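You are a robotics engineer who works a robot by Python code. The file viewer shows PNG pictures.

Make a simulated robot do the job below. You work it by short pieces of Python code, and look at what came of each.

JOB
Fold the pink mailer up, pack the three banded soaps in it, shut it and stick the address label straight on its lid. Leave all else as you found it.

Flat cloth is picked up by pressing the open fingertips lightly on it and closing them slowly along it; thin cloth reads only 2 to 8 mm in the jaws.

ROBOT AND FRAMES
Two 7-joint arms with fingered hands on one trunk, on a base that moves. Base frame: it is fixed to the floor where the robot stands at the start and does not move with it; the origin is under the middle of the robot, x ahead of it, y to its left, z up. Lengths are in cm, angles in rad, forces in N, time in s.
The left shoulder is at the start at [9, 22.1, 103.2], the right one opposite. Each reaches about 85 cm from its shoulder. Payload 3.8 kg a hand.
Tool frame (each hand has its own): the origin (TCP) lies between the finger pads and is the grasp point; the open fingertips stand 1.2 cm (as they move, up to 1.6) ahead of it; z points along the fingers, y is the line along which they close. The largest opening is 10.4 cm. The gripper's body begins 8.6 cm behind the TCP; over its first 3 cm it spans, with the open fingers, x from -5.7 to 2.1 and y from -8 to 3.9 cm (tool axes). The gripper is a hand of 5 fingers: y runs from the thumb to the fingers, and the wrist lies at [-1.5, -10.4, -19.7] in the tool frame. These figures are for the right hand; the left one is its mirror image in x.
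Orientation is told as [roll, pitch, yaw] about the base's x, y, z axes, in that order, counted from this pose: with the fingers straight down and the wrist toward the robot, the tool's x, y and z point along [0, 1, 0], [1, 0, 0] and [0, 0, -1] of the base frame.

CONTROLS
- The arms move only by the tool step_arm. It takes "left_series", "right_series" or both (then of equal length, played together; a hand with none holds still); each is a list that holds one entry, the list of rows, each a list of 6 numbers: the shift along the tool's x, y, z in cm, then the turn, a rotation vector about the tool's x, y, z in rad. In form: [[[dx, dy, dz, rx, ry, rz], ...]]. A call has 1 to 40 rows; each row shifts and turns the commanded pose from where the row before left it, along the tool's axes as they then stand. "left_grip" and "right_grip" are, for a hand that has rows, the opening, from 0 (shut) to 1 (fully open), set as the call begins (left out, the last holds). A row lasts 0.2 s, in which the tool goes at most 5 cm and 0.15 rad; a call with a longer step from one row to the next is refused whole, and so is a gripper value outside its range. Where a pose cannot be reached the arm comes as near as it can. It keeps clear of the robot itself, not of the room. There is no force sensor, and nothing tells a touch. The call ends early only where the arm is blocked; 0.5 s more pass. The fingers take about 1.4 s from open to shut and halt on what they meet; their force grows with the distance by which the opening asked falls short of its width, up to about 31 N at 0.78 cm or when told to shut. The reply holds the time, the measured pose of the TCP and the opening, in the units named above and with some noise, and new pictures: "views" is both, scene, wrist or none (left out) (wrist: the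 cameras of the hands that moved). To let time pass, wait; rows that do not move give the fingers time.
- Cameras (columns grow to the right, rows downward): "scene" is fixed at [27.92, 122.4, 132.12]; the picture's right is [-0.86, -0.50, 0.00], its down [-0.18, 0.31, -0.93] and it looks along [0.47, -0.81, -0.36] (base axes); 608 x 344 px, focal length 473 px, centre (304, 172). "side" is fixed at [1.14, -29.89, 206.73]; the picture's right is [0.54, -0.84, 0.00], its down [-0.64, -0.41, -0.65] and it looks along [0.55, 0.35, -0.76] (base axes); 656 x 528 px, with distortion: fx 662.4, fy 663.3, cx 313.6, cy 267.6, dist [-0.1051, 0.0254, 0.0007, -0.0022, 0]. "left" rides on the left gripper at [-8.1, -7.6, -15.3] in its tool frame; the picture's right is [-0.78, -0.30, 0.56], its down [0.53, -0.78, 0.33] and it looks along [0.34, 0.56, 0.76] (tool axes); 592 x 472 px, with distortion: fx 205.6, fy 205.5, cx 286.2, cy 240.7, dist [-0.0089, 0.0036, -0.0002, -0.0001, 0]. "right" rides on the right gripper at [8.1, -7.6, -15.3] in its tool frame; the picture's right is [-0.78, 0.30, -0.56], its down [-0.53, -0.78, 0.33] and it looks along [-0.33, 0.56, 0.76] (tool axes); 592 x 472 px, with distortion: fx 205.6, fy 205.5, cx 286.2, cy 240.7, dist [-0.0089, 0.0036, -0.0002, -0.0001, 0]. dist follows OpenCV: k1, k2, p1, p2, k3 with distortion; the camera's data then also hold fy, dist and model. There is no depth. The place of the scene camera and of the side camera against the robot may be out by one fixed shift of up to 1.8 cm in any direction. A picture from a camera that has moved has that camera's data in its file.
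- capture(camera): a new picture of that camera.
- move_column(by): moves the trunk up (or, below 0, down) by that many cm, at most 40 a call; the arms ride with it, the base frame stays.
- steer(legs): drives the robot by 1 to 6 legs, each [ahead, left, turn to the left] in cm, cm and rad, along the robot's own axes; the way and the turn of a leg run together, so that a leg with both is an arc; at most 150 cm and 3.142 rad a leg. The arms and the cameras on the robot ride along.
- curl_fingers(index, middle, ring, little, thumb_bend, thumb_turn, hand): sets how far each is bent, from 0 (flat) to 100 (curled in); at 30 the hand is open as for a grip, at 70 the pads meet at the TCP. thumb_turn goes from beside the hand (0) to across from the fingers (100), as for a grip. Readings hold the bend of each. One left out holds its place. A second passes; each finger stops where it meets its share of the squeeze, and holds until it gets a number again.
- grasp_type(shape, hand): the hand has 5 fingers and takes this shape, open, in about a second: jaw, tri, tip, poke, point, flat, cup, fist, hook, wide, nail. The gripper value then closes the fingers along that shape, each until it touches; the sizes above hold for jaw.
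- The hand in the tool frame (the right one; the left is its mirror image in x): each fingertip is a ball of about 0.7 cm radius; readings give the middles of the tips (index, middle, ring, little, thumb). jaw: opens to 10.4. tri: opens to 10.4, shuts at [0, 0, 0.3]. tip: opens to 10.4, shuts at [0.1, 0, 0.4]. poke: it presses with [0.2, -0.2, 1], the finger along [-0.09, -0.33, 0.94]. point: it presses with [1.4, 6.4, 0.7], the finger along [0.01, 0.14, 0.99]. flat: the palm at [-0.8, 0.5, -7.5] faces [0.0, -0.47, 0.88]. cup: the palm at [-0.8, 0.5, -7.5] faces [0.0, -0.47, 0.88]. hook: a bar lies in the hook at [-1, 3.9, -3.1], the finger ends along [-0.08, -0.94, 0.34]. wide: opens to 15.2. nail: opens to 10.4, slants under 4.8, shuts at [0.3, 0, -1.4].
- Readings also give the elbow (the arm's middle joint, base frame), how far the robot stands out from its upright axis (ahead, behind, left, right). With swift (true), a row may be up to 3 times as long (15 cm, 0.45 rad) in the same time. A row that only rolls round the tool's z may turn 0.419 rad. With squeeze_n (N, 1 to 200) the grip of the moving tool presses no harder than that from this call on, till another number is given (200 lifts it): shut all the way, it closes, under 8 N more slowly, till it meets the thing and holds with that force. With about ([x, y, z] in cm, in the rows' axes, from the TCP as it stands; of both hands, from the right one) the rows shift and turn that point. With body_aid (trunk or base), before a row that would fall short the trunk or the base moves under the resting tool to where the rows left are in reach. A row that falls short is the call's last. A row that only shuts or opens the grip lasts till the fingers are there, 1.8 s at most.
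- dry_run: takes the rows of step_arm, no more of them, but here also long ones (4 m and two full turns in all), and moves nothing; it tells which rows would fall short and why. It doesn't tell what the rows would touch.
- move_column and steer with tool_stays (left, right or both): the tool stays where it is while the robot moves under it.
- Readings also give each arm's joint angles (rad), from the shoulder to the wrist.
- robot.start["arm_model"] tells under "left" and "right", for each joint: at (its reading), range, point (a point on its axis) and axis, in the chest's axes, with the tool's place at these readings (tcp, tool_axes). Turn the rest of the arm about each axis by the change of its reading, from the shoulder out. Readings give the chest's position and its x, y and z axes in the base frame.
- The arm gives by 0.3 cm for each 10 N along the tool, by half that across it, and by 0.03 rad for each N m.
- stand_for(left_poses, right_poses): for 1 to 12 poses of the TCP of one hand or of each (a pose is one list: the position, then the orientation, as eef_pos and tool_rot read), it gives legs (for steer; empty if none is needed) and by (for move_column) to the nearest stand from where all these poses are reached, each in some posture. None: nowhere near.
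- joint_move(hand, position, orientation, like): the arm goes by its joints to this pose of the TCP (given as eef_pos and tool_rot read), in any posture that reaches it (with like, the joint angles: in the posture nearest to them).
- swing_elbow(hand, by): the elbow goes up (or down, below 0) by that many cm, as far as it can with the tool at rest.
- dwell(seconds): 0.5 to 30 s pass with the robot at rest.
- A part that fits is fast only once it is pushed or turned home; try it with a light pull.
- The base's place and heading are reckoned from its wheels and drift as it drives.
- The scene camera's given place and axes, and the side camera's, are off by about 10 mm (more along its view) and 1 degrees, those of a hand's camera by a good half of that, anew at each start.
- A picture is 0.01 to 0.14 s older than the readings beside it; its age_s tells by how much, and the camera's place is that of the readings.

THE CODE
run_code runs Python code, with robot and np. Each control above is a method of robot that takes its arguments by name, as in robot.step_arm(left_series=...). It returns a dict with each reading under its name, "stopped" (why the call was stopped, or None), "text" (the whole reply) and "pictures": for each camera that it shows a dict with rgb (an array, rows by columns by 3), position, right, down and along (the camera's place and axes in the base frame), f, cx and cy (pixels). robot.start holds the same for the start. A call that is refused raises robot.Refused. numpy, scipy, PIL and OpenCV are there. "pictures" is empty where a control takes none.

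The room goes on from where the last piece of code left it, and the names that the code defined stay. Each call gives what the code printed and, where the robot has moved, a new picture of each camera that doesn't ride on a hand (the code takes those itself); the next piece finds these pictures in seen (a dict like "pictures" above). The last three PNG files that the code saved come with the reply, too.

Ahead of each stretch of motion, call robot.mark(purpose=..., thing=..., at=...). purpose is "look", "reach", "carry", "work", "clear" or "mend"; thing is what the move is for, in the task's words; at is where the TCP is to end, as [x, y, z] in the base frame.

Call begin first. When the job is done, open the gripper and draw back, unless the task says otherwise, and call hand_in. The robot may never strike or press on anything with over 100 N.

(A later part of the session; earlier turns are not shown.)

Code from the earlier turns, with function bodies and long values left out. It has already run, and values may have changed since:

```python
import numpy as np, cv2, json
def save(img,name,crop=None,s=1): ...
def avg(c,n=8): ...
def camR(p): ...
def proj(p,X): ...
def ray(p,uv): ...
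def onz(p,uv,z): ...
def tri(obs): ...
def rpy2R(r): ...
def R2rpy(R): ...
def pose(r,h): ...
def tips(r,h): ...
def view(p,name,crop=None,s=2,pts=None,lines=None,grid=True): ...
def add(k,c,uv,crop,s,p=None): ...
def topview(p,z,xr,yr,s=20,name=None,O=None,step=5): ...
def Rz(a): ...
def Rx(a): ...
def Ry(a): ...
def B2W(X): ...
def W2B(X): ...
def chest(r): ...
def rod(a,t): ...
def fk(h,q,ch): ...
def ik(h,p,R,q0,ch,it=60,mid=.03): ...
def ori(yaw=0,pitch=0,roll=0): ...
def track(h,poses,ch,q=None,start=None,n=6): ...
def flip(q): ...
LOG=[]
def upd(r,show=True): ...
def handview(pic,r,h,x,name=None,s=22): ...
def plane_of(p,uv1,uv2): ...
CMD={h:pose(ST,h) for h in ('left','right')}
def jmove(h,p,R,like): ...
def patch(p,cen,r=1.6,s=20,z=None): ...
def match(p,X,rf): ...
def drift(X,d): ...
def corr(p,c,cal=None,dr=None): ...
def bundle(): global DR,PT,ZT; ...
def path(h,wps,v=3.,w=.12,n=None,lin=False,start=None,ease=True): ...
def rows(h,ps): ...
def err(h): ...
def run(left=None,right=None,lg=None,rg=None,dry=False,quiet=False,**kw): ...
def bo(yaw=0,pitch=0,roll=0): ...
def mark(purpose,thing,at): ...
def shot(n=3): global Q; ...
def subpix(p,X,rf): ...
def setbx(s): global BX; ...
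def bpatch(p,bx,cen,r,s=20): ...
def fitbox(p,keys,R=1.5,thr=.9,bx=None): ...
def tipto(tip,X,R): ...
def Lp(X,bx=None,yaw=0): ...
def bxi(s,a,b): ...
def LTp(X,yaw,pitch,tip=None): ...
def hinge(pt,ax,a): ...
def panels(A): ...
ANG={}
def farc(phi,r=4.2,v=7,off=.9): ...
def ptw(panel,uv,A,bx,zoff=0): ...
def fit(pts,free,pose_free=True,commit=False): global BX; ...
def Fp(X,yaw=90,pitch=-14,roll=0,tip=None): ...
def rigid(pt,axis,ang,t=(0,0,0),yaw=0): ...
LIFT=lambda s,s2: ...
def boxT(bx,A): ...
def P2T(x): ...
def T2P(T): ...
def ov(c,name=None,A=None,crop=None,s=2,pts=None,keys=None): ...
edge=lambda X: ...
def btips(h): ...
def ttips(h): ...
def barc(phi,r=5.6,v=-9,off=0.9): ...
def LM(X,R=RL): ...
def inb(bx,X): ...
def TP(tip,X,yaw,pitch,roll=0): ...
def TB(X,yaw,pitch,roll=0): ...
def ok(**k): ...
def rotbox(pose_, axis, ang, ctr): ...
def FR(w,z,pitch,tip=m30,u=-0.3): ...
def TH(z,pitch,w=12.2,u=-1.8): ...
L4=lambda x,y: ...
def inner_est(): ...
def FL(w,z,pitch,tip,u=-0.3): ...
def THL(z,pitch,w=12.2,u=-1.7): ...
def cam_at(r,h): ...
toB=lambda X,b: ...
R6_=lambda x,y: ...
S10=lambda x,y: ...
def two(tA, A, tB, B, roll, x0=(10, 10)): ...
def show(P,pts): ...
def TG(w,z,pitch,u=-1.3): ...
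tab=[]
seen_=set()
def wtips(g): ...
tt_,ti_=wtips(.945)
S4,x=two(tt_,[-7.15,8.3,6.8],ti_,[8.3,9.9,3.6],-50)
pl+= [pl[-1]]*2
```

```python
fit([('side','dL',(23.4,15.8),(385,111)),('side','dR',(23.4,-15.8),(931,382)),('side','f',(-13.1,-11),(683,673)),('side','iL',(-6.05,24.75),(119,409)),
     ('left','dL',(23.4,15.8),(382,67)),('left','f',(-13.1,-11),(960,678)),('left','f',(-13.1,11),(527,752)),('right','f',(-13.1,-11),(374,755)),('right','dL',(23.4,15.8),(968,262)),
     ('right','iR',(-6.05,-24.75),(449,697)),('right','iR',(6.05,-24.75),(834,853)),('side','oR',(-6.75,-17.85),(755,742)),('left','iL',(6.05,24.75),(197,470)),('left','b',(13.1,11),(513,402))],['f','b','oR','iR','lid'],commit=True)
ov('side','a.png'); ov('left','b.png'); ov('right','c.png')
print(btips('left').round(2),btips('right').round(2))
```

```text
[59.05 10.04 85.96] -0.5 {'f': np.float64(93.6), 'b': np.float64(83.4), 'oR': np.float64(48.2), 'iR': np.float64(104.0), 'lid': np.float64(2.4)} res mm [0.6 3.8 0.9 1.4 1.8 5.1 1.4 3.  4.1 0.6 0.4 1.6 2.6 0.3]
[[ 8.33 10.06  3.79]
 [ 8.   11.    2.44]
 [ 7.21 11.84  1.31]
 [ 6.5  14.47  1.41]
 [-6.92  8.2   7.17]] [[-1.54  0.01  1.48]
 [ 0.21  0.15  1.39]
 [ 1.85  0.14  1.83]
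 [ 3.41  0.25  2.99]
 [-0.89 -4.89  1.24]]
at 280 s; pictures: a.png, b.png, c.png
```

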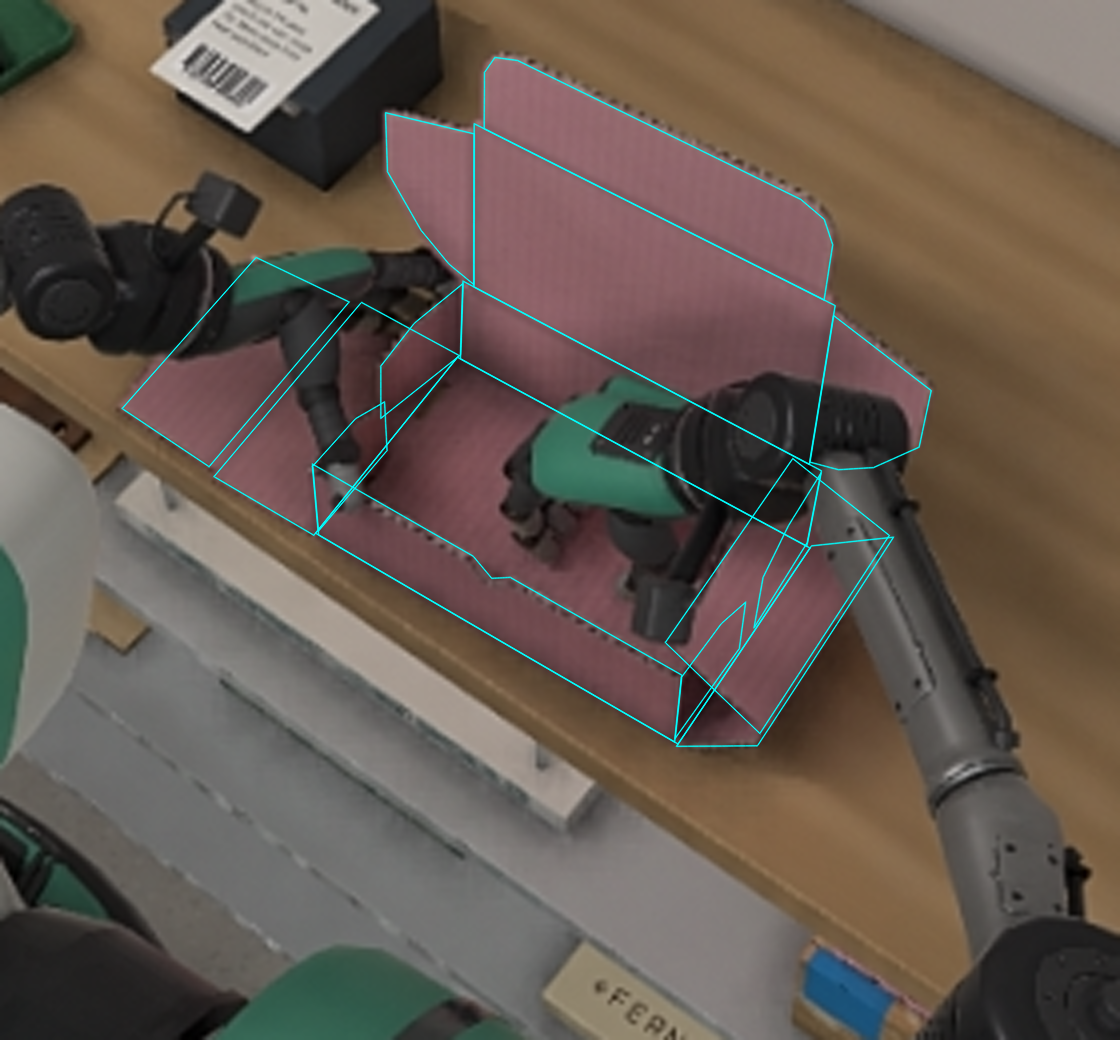

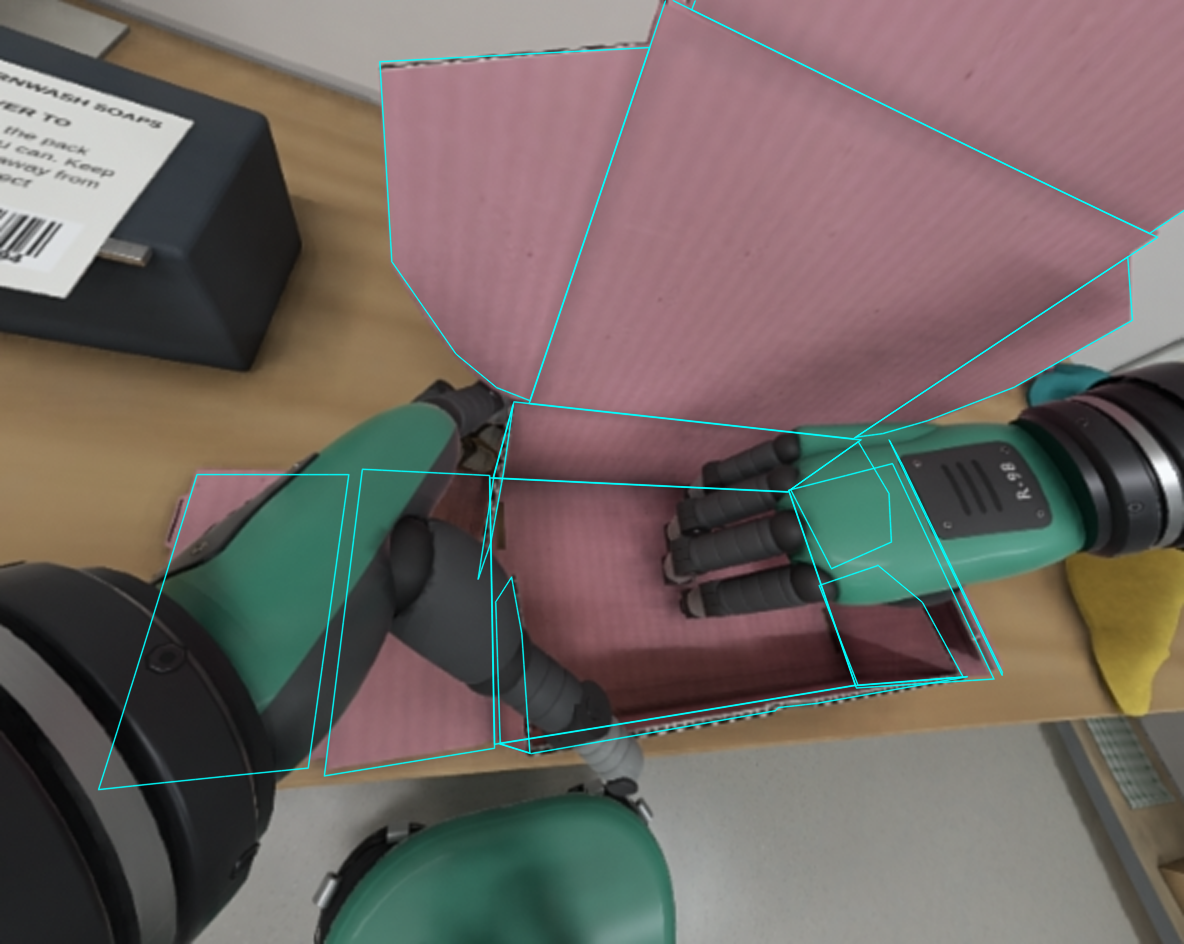

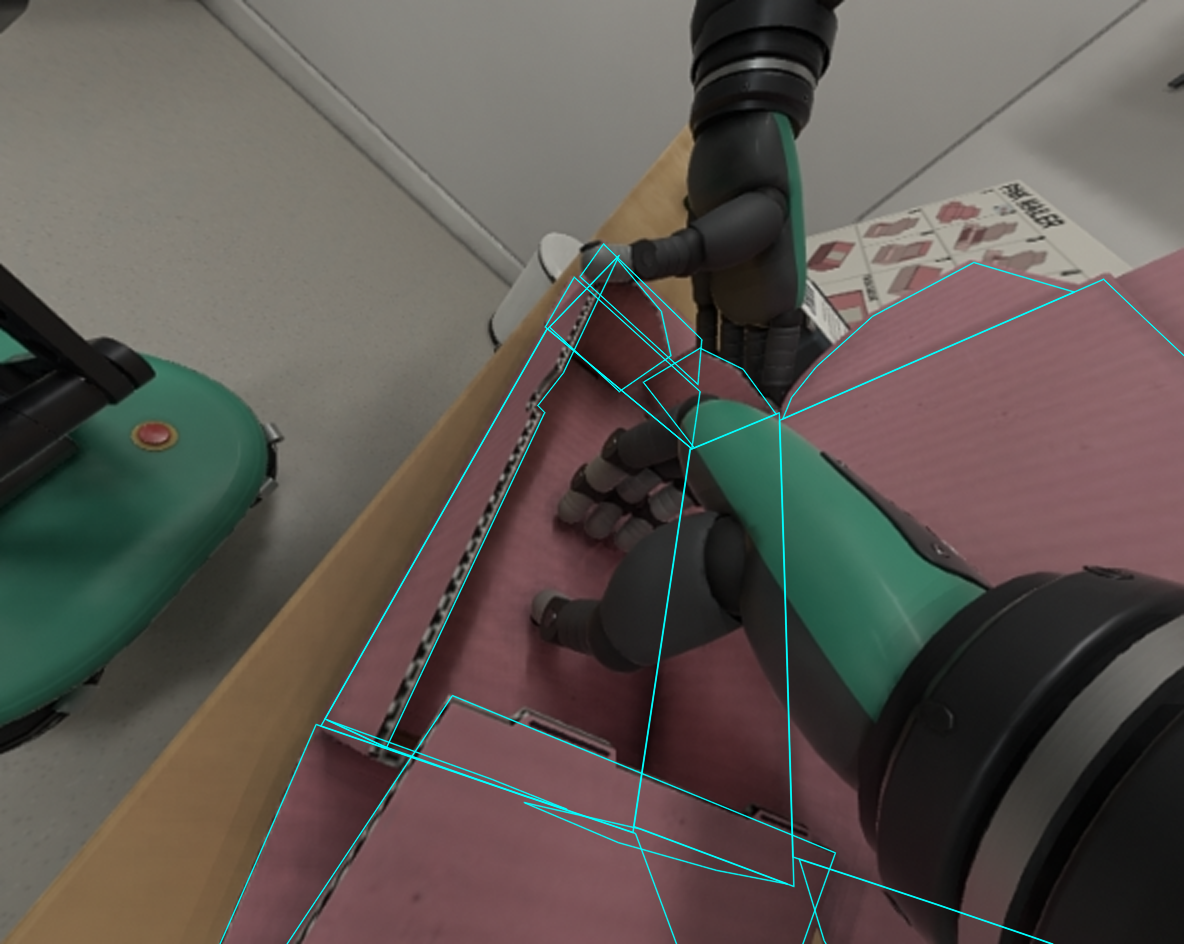

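```python
BX={'c':np.array([59.17,9.92,85.96]),'th':np.radians(-.25)}; ANG.update(f=91,b=85,lid=0)
tt_,ti_=wtips(.92)
S5,x=two(tt_,[-7.2,8.35,6.8],ti_,[7.8,10.05,3.7],-49); print(x); show(S5,[tt_,ti_,(2.8,7.6,-1.4),(4.3,7,-3.4)])
pl=path('left',[S5],n=2); pl+= [pl[-1]]*2
if ok(left=pl):
    mark('work','pink mailer',S5[0]); r=run(left=pl,lg=.92)
    print(btips('left').round(2))
    shot(3); ANG['b']=90; ov('side','a.png'); ov('left','b.png',keys=[]); ov('right','c.png',keys=[])
```

```text
[ 7.86 13.18]
   [[-7.2, 8.4, 6.8], [7.8, 10.1, 3.7], [6.9, 12.5, 1.5], [6.1, 14.8, 1.8]]
every row is in reach
left fingertips at the last pose, as now bent (base frame): [[67.2, 20.0, 89.6], [66.7, 21.0, 88.3], [65.9, 22.0, 87.2], [65.2, 24.5, 87.4], [51.9, 18.2, 92.9]]
left t 280.8 box [0.37 8.67 4.65] err [0.1  0.06 0.27] [-0.18  0.21  0.16] gap 14.31 bend [19.0, 20.0, 20.0, 12.0, 0.0, 100.0]
["left joints allow a turn about the tool's z of: [0.349, -2.618]"]
[[ 8.   10.15  3.98]
 [ 7.62 11.03  2.59]
 [ 6.84 11.95  1.43]
 [ 6.04 14.58  1.77]
 [-6.97  8.15  7.16]]
at 281 s; pictures: scene, side, a.png, b.png, c.png
```

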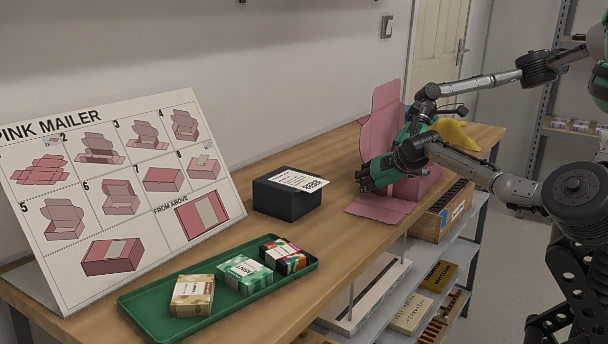

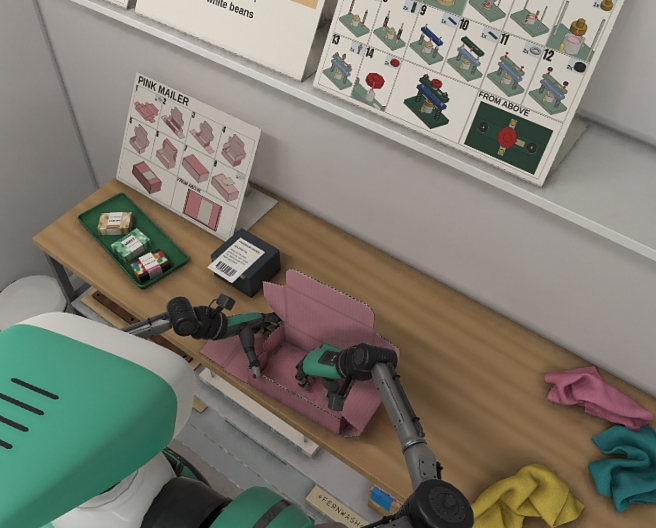

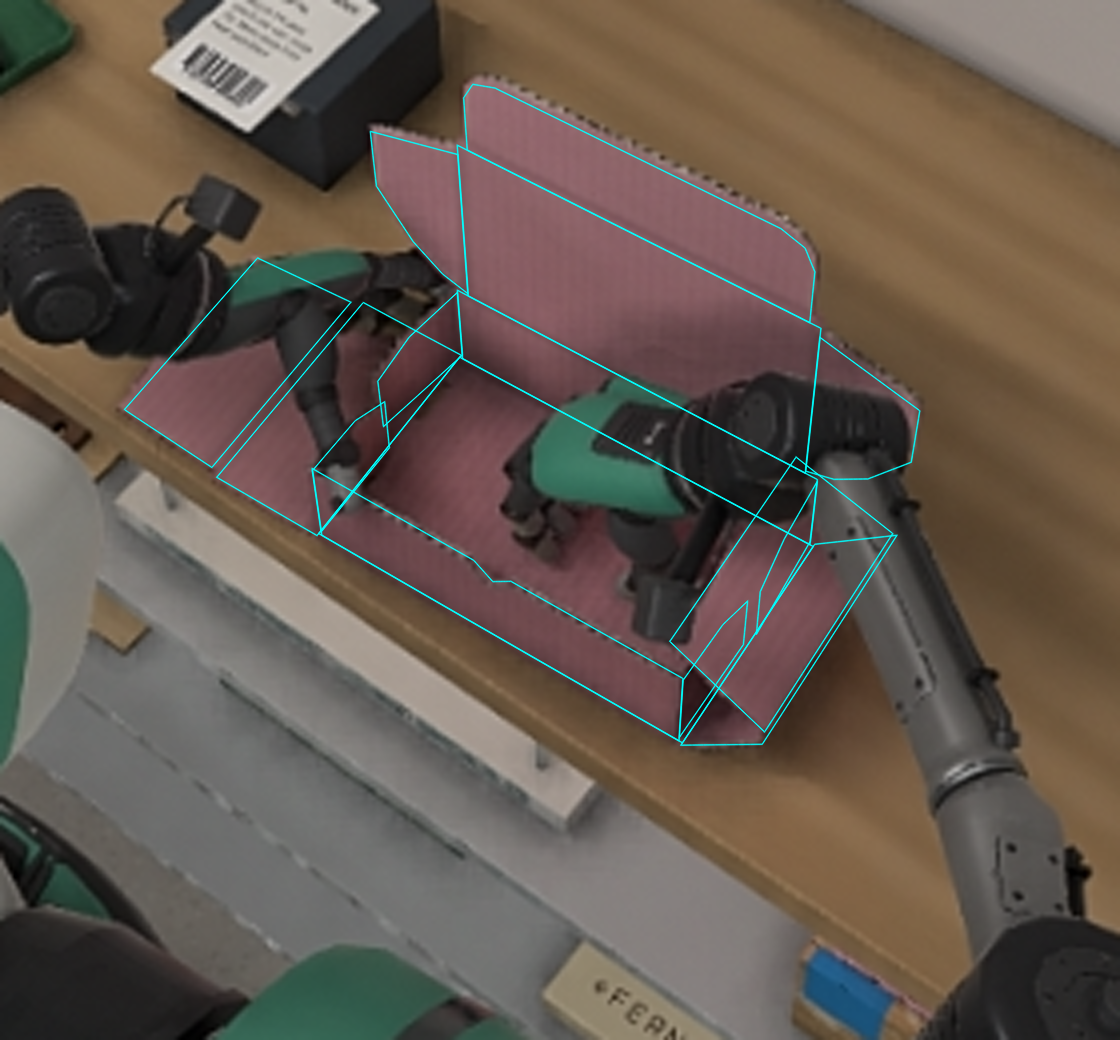

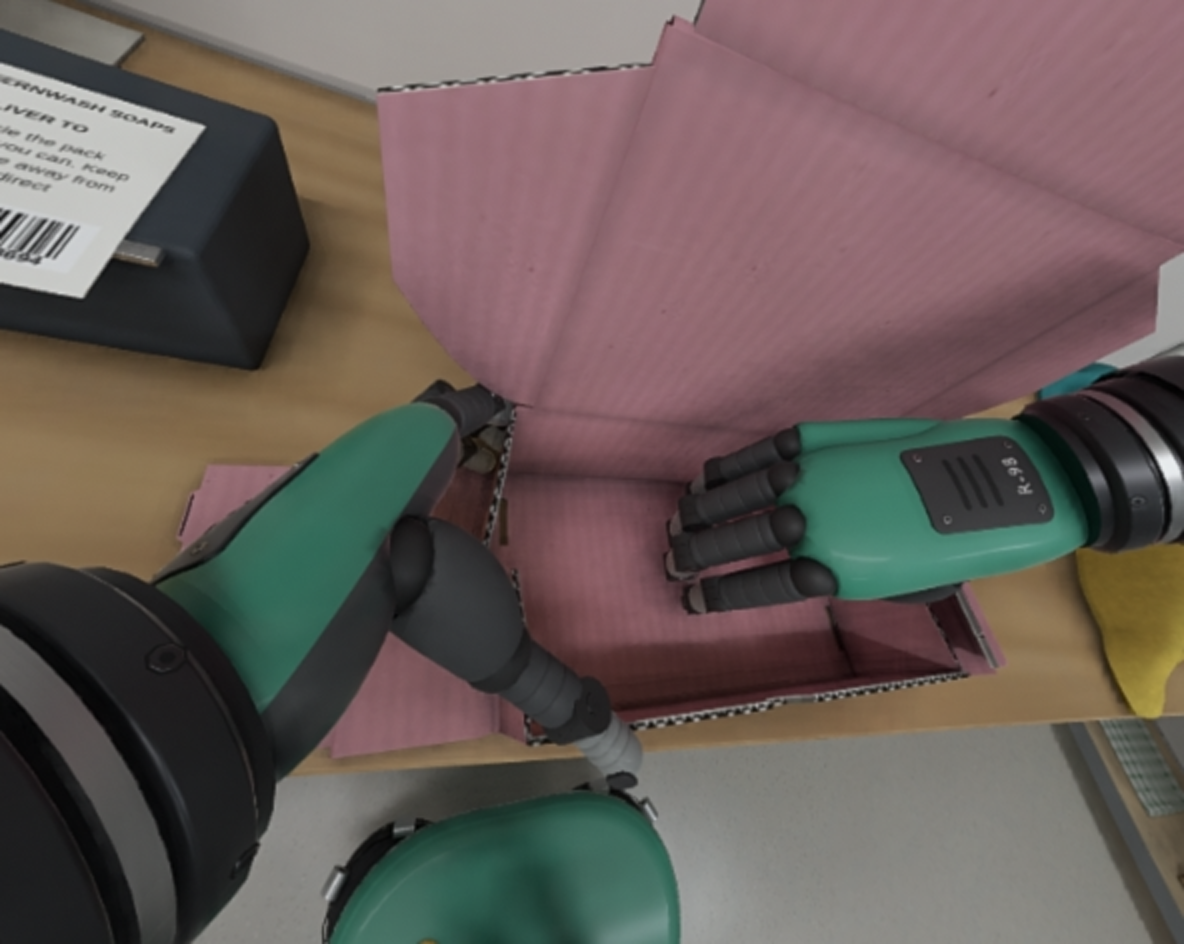

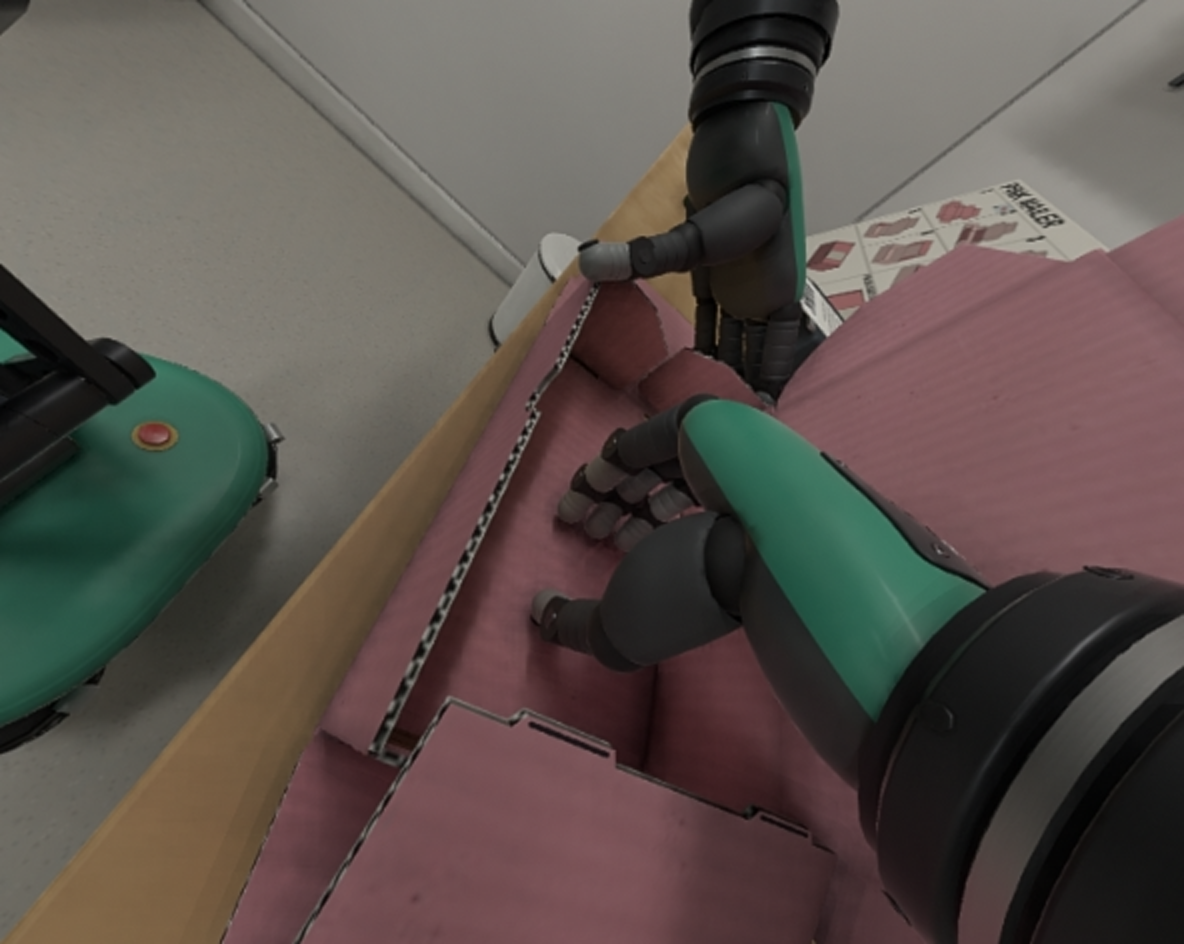

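```python
ANG.update(f=91,b=89)
p0=W2B(CMD['right'][0]); print(p0)
w=[TG(4.9,7.5,-8,-1.2),TG(7.5,10.9,-15),TG(12,10.6,-25),TG(16.5,8.3,-34),TG(17.6,6.6,-37),TG(17.2,5.3,-38)]
pr=path('right',w,v=2.4,w=.1)
pr+=path('right',[TG(12.25,5.2,-38),TG(12.15,5.0,-24)],v=.9,w=.06,start=pr[-1])
print(len(pr))
if ok(right=pr):
    mark('work','pink mailer',pr[-1][0]); r=run(right=pr)
    print(btips('right').round(2),err('left'),inner_est())
    shot(3); ANG.update(oR=90,iR=inner_est()); ov('side','a.png',keys=[]); ov('left','b.png',keys=[]); ov('right','c.png',keys=[])
```

```text
[-0.97 -2.32  0.72]
23
every row is in reach
right fingertips at the last pose, as now bent (base frame): [[57.2, 2.2, 92.8], [58.9, 2.3, 92.9], [60.5, 2.2, 93.3], [62.1, 1.8, 94.4], [57.8, -2.2, 91.0]]
right t 285.7 box [ -1.33 -10.04   6.36] err [-0.03  0.04  0.11] [ 0.18  0.05 -0.06] gap 3.51 bend [57.0, 57.0, 57.0, 57.0, 55.0, 100.0]
["right joints allow a turn about the tool's z of: [0.698, -1.92]"]
[[ -1.93  -7.64   6.94]
 [ -0.2   -7.63   6.99]
 [  1.44  -7.81   7.39]
 [  3.    -8.13   8.52]
 [ -1.38 -12.25   5.16]] (array([-0.06,  0.07,  0.15]), array([-0.01,  0.  ,  0.01])) 102.98390765375161
at 286 s; pictures: scene, side, a.png, b.png, c.png
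```

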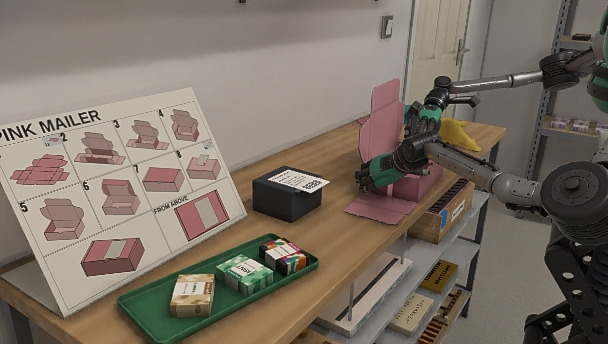

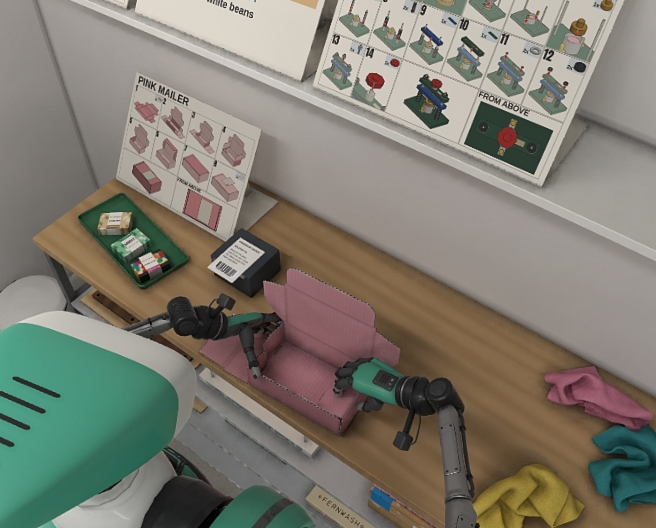

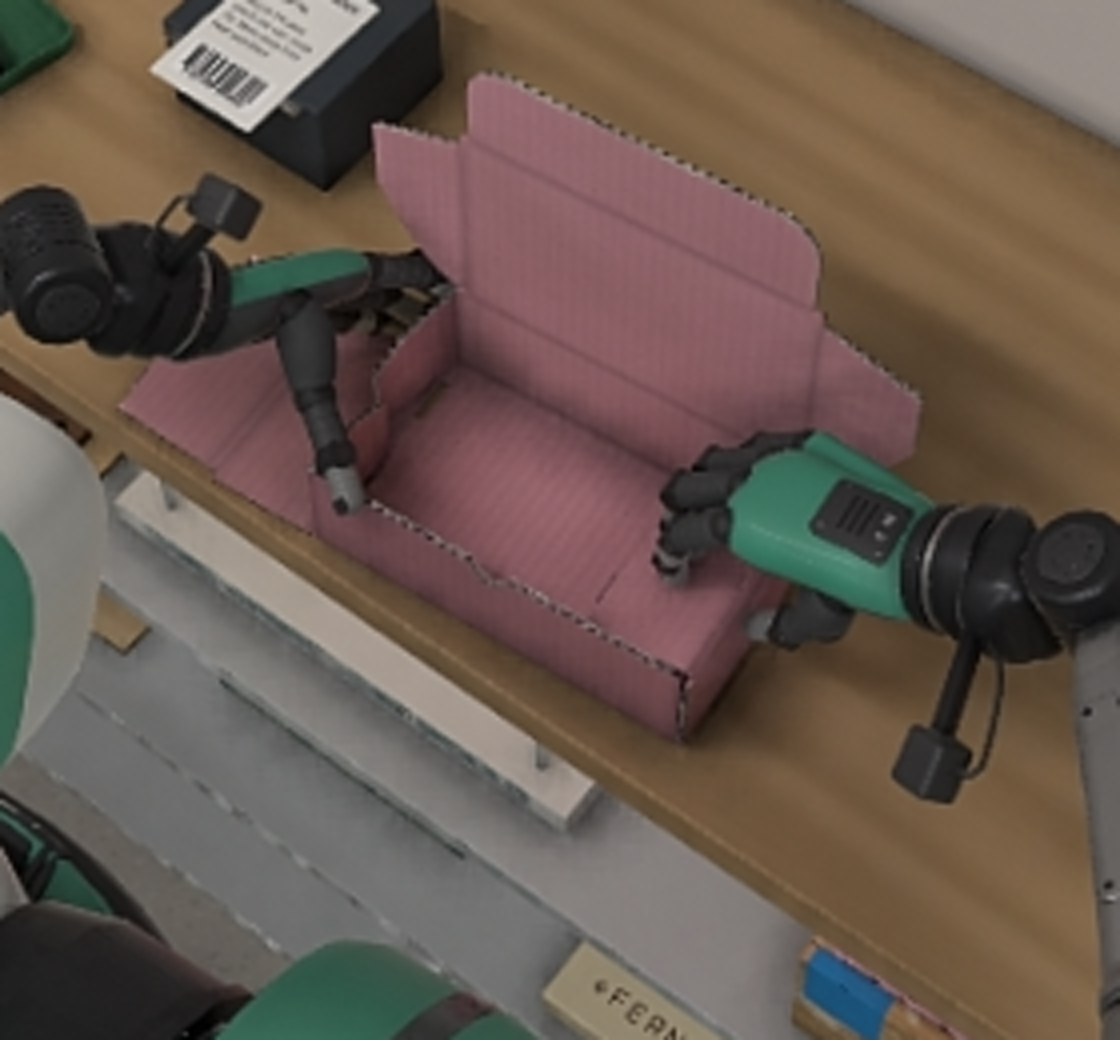

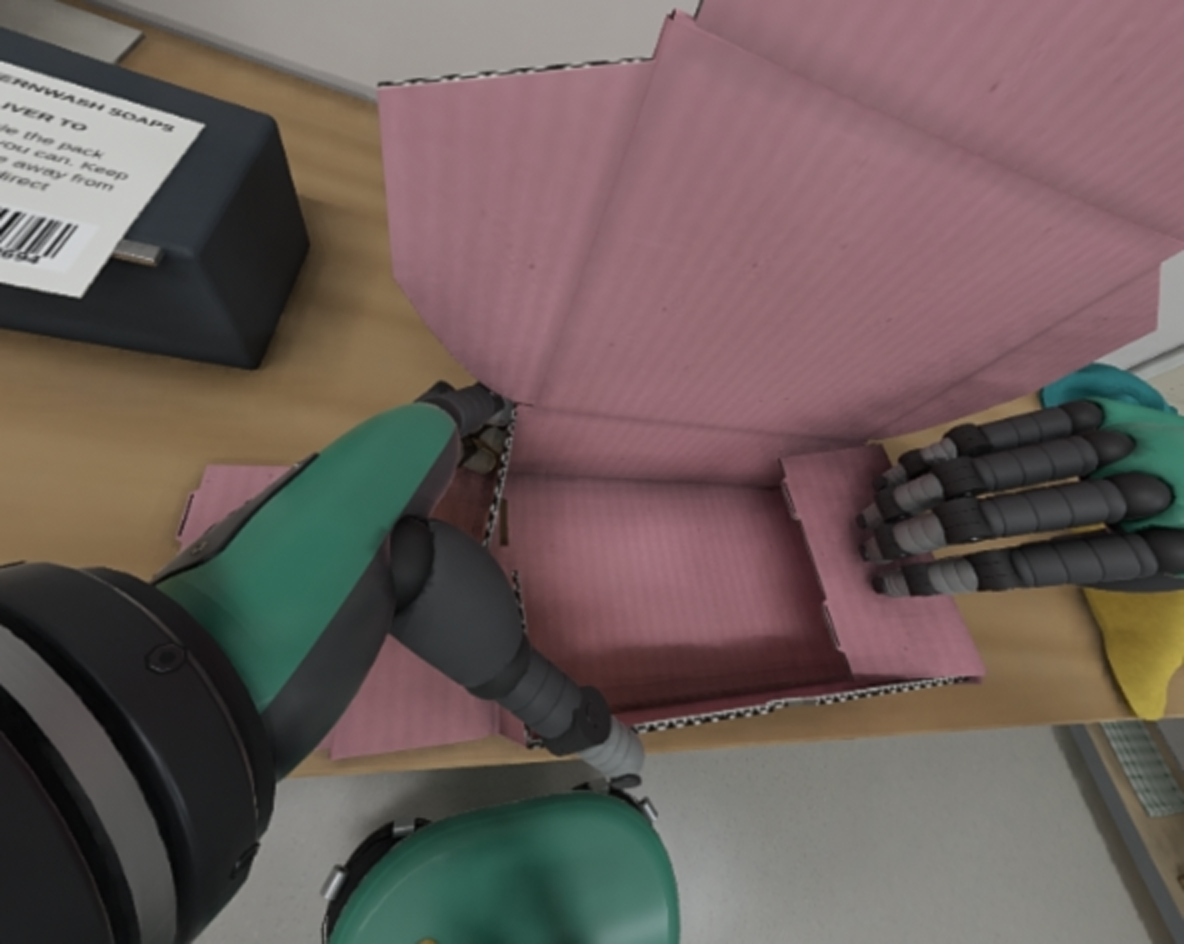

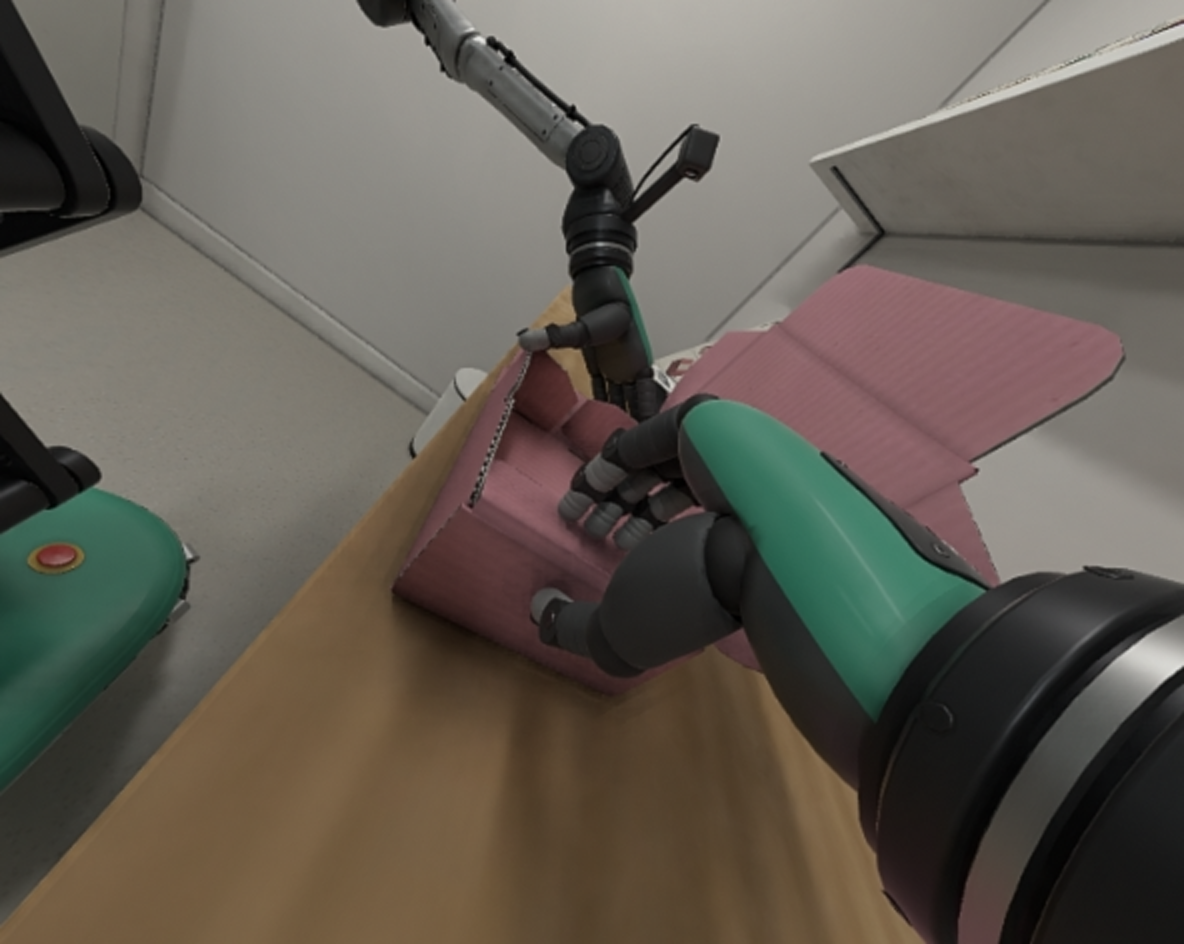

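```python
pr=path('right',[TG(12.1,4.3,-11,-1.15),TG(12.1,3.4,-1,-1.0),TG(12.1,2.75,6,-0.9)],v=.6,w=.05)
print(len(pr))
if ok(right=pr):
    mark('work','pink mailer',pr[-1][0]); r=run(right=pr)
    print(btips('right').round(2),err('left'),inner_est())
    shot(3); ANG.update(oR=90,iR=inner_est()); ov('side','a.png',keys=[]); view(Q['left'],'b.png',(330,170,560,400),5); ov('right','c.png',keys=[])
```

```text
12
every row is in reach
right fingertips at the last pose, as now bent (base frame): [[57.6, 2.7, 88.1], [59.3, 2.7, 88.1], [60.9, 2.8, 88.5], [62.5, 3.0, 89.7], [58.2, -2.2, 88.9]]
right t 289.1 box [-1.05 -9.5   2.92] err [-0.15  0.18  0.12] [ 0.33  0.11 -0.09] gap 3.37 bend [57.0, 57.0, 57.0, 57.0, 57.0, 100.0]
["right joints allow a turn about the tool's z of: [3.491, -2.269]"]
[[ -1.66  -7.14   2.23]
 [  0.07  -7.11   2.27]
 [  1.72  -7.06   2.7 ]
 [  3.28  -6.78   3.84]
 [ -1.09 -12.03   2.89]] (array([-0.06,  0.06,  0.13]), array([-0.01,  0.01,  0.01])) 150.93976772004453
at 289 s; pictures: scene, side, a.png, b.png, c.png
```

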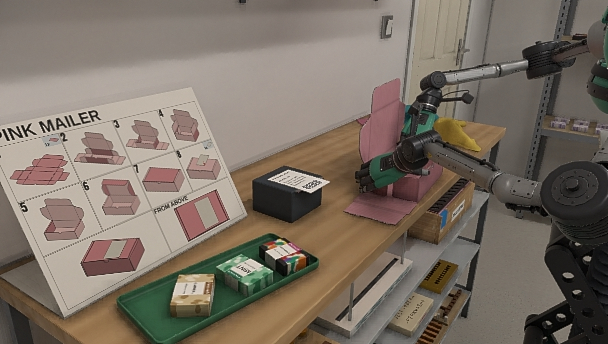

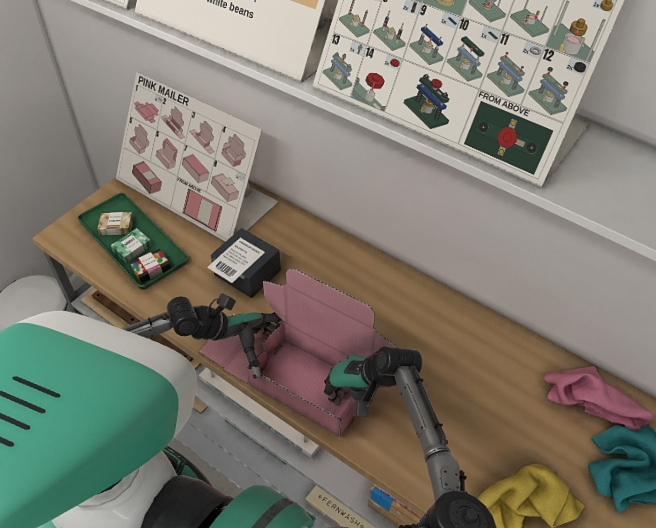

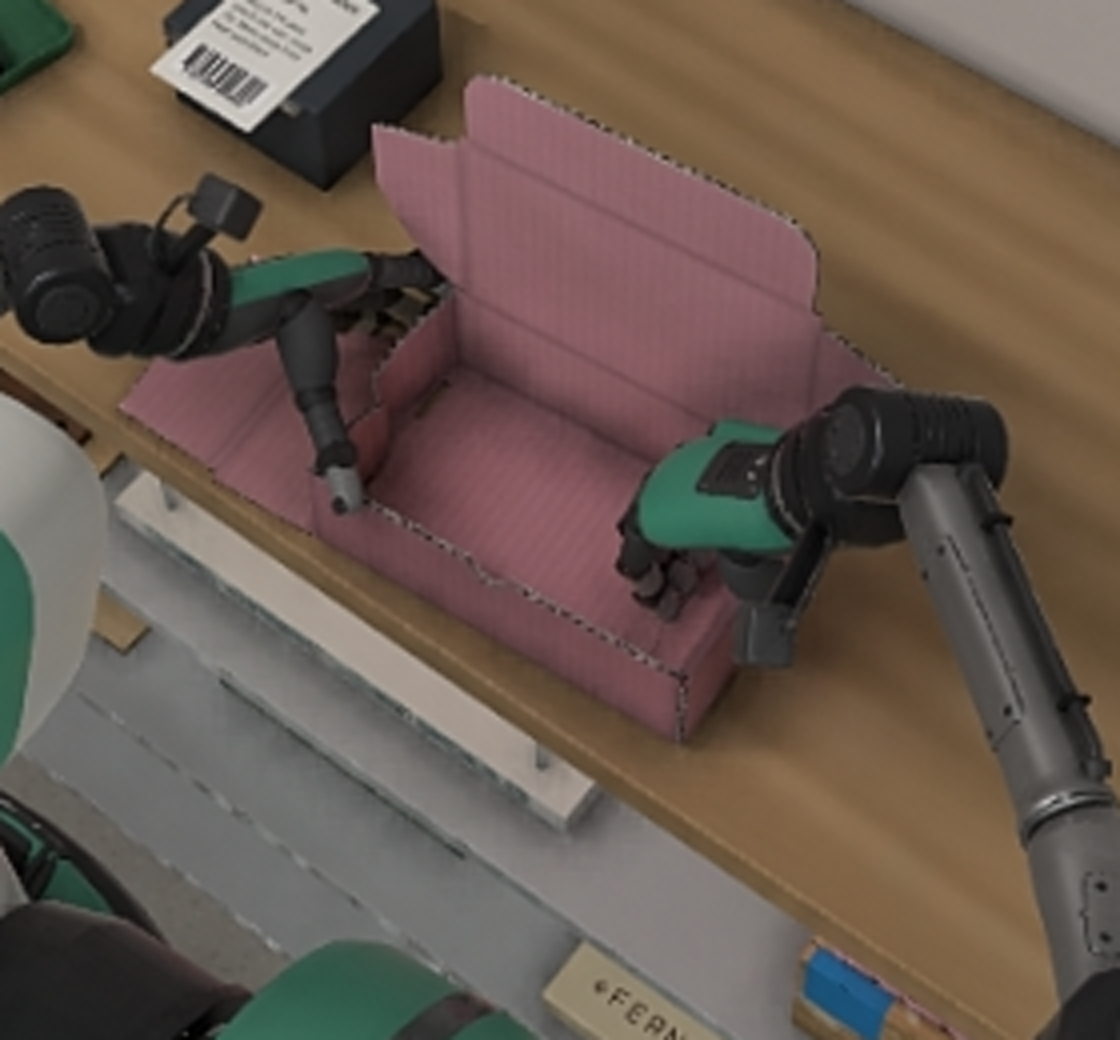

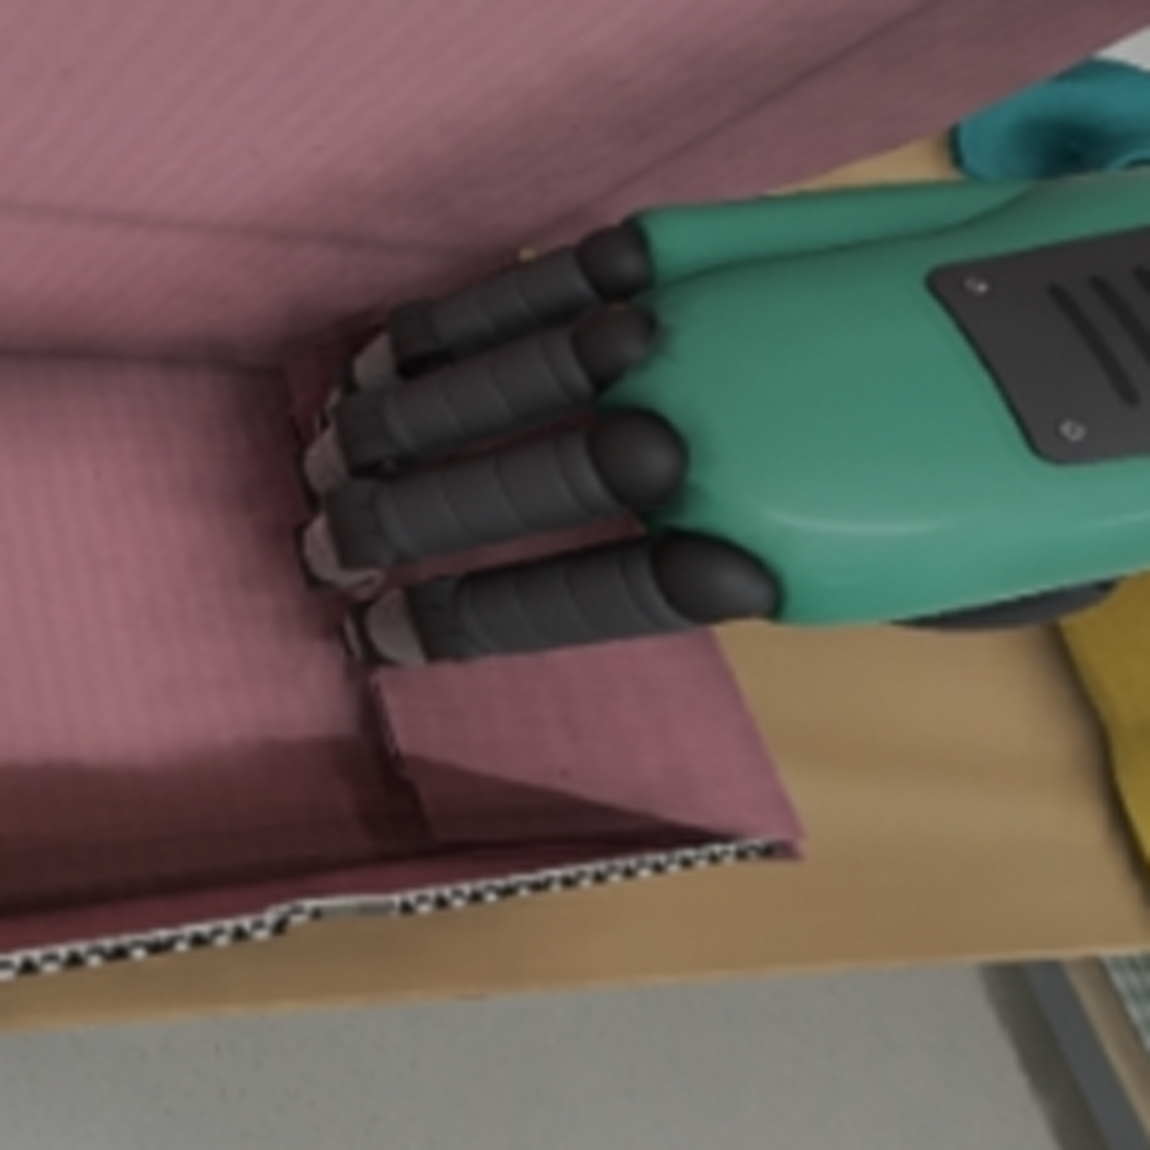

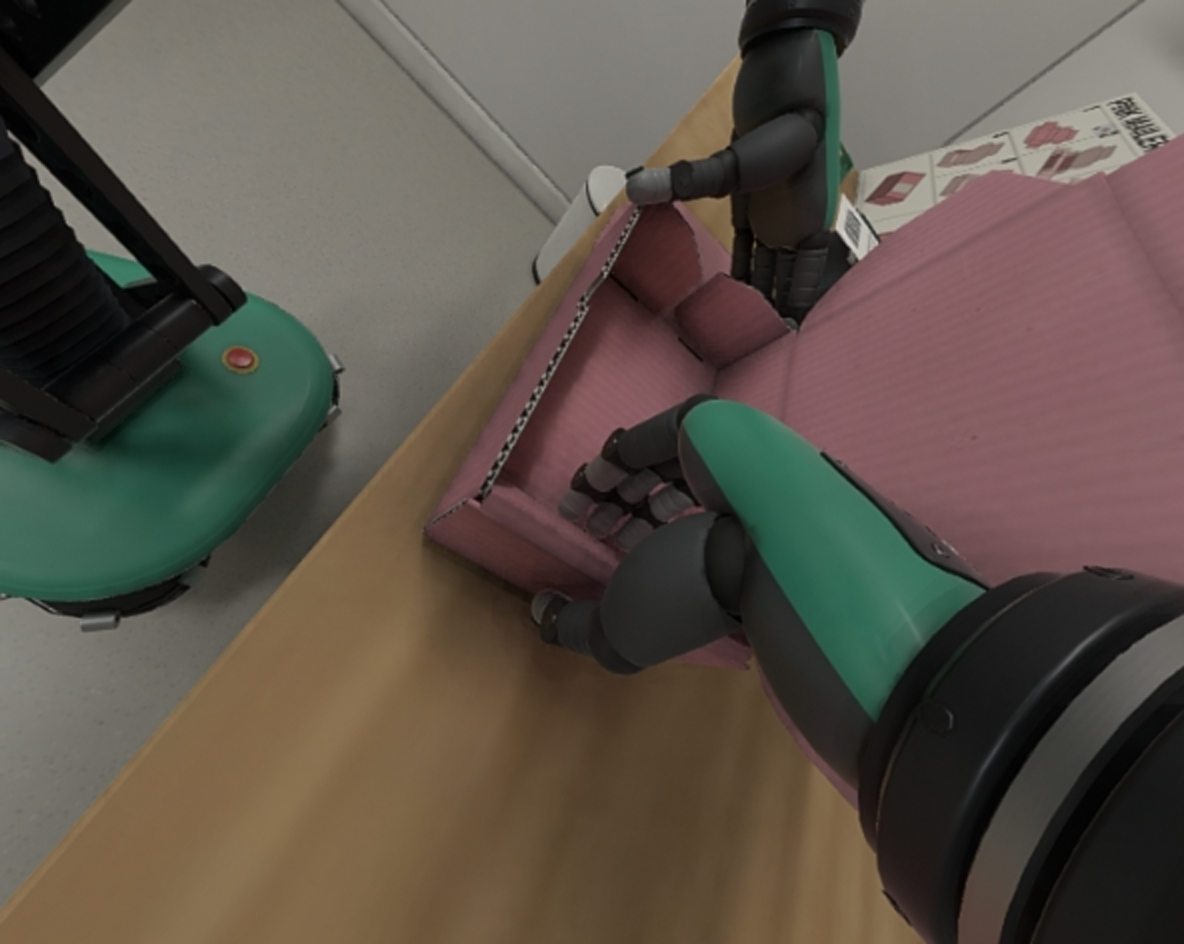

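```python
p0=W2B(CMD['right'][0]); print(p0)
P=TB(p0+[-.05,-1.15,-.1],90,6)
pr=path('right',[P],n=7,ease=False)
if ok(right=pr):
    mark('work','pink mailer',pr[-1][0]); r=run(right=pr,rg=0)
    print(btips('right').round(2),ttips('right'),err('left'),inner_est())
    shot(2); ov('side','a.png',keys=[]); view(Q['left'],'b.png',(330,170,560,400),5); ov('right','c.png',keys=[])
```

```text
[-0.9  -9.68  2.8 ]
every row is in reach
right fingertips at the last pose, as now bent (base frame): [[57.5, 1.5, 88.1], [59.2, 1.5, 88.1], [60.8, 1.7, 88.4], [62.4, 1.9, 89.6], [58.1, -3.3, 88.7]]
right t 291.0 box [ -0.92 -10.79   2.61] err [ 0.03  0.04 -0.09] [ 0.33  0.11 -0.21] gap 1.61 bend [67.0, 66.0, 66.0, 67.0, 64.0, 100.0]
["right joints allow a turn about the tool's z of: [3.491, -2.269]"]
[[ -1.56  -9.68   2.14]
 [  0.21  -9.57   2.16]
 [  1.81  -9.42   2.51]
 [  3.25  -9.3    3.74]
 [ -1.02 -11.8    2.6 ]] [[ 0.64  1.15  0.36]
 [-1.13  1.27  0.32]
 [-2.73  1.39 -0.04]
 [-4.17  1.39 -1.28]
 [ 0.09 -1.    0.11]] (array([-0.03,  0.05,  0.14]), array([-0.01,  0.01,  0.01])) 177.73648792652008
at 291 s; pictures: scene, side, a.png, b.png, c.png
```

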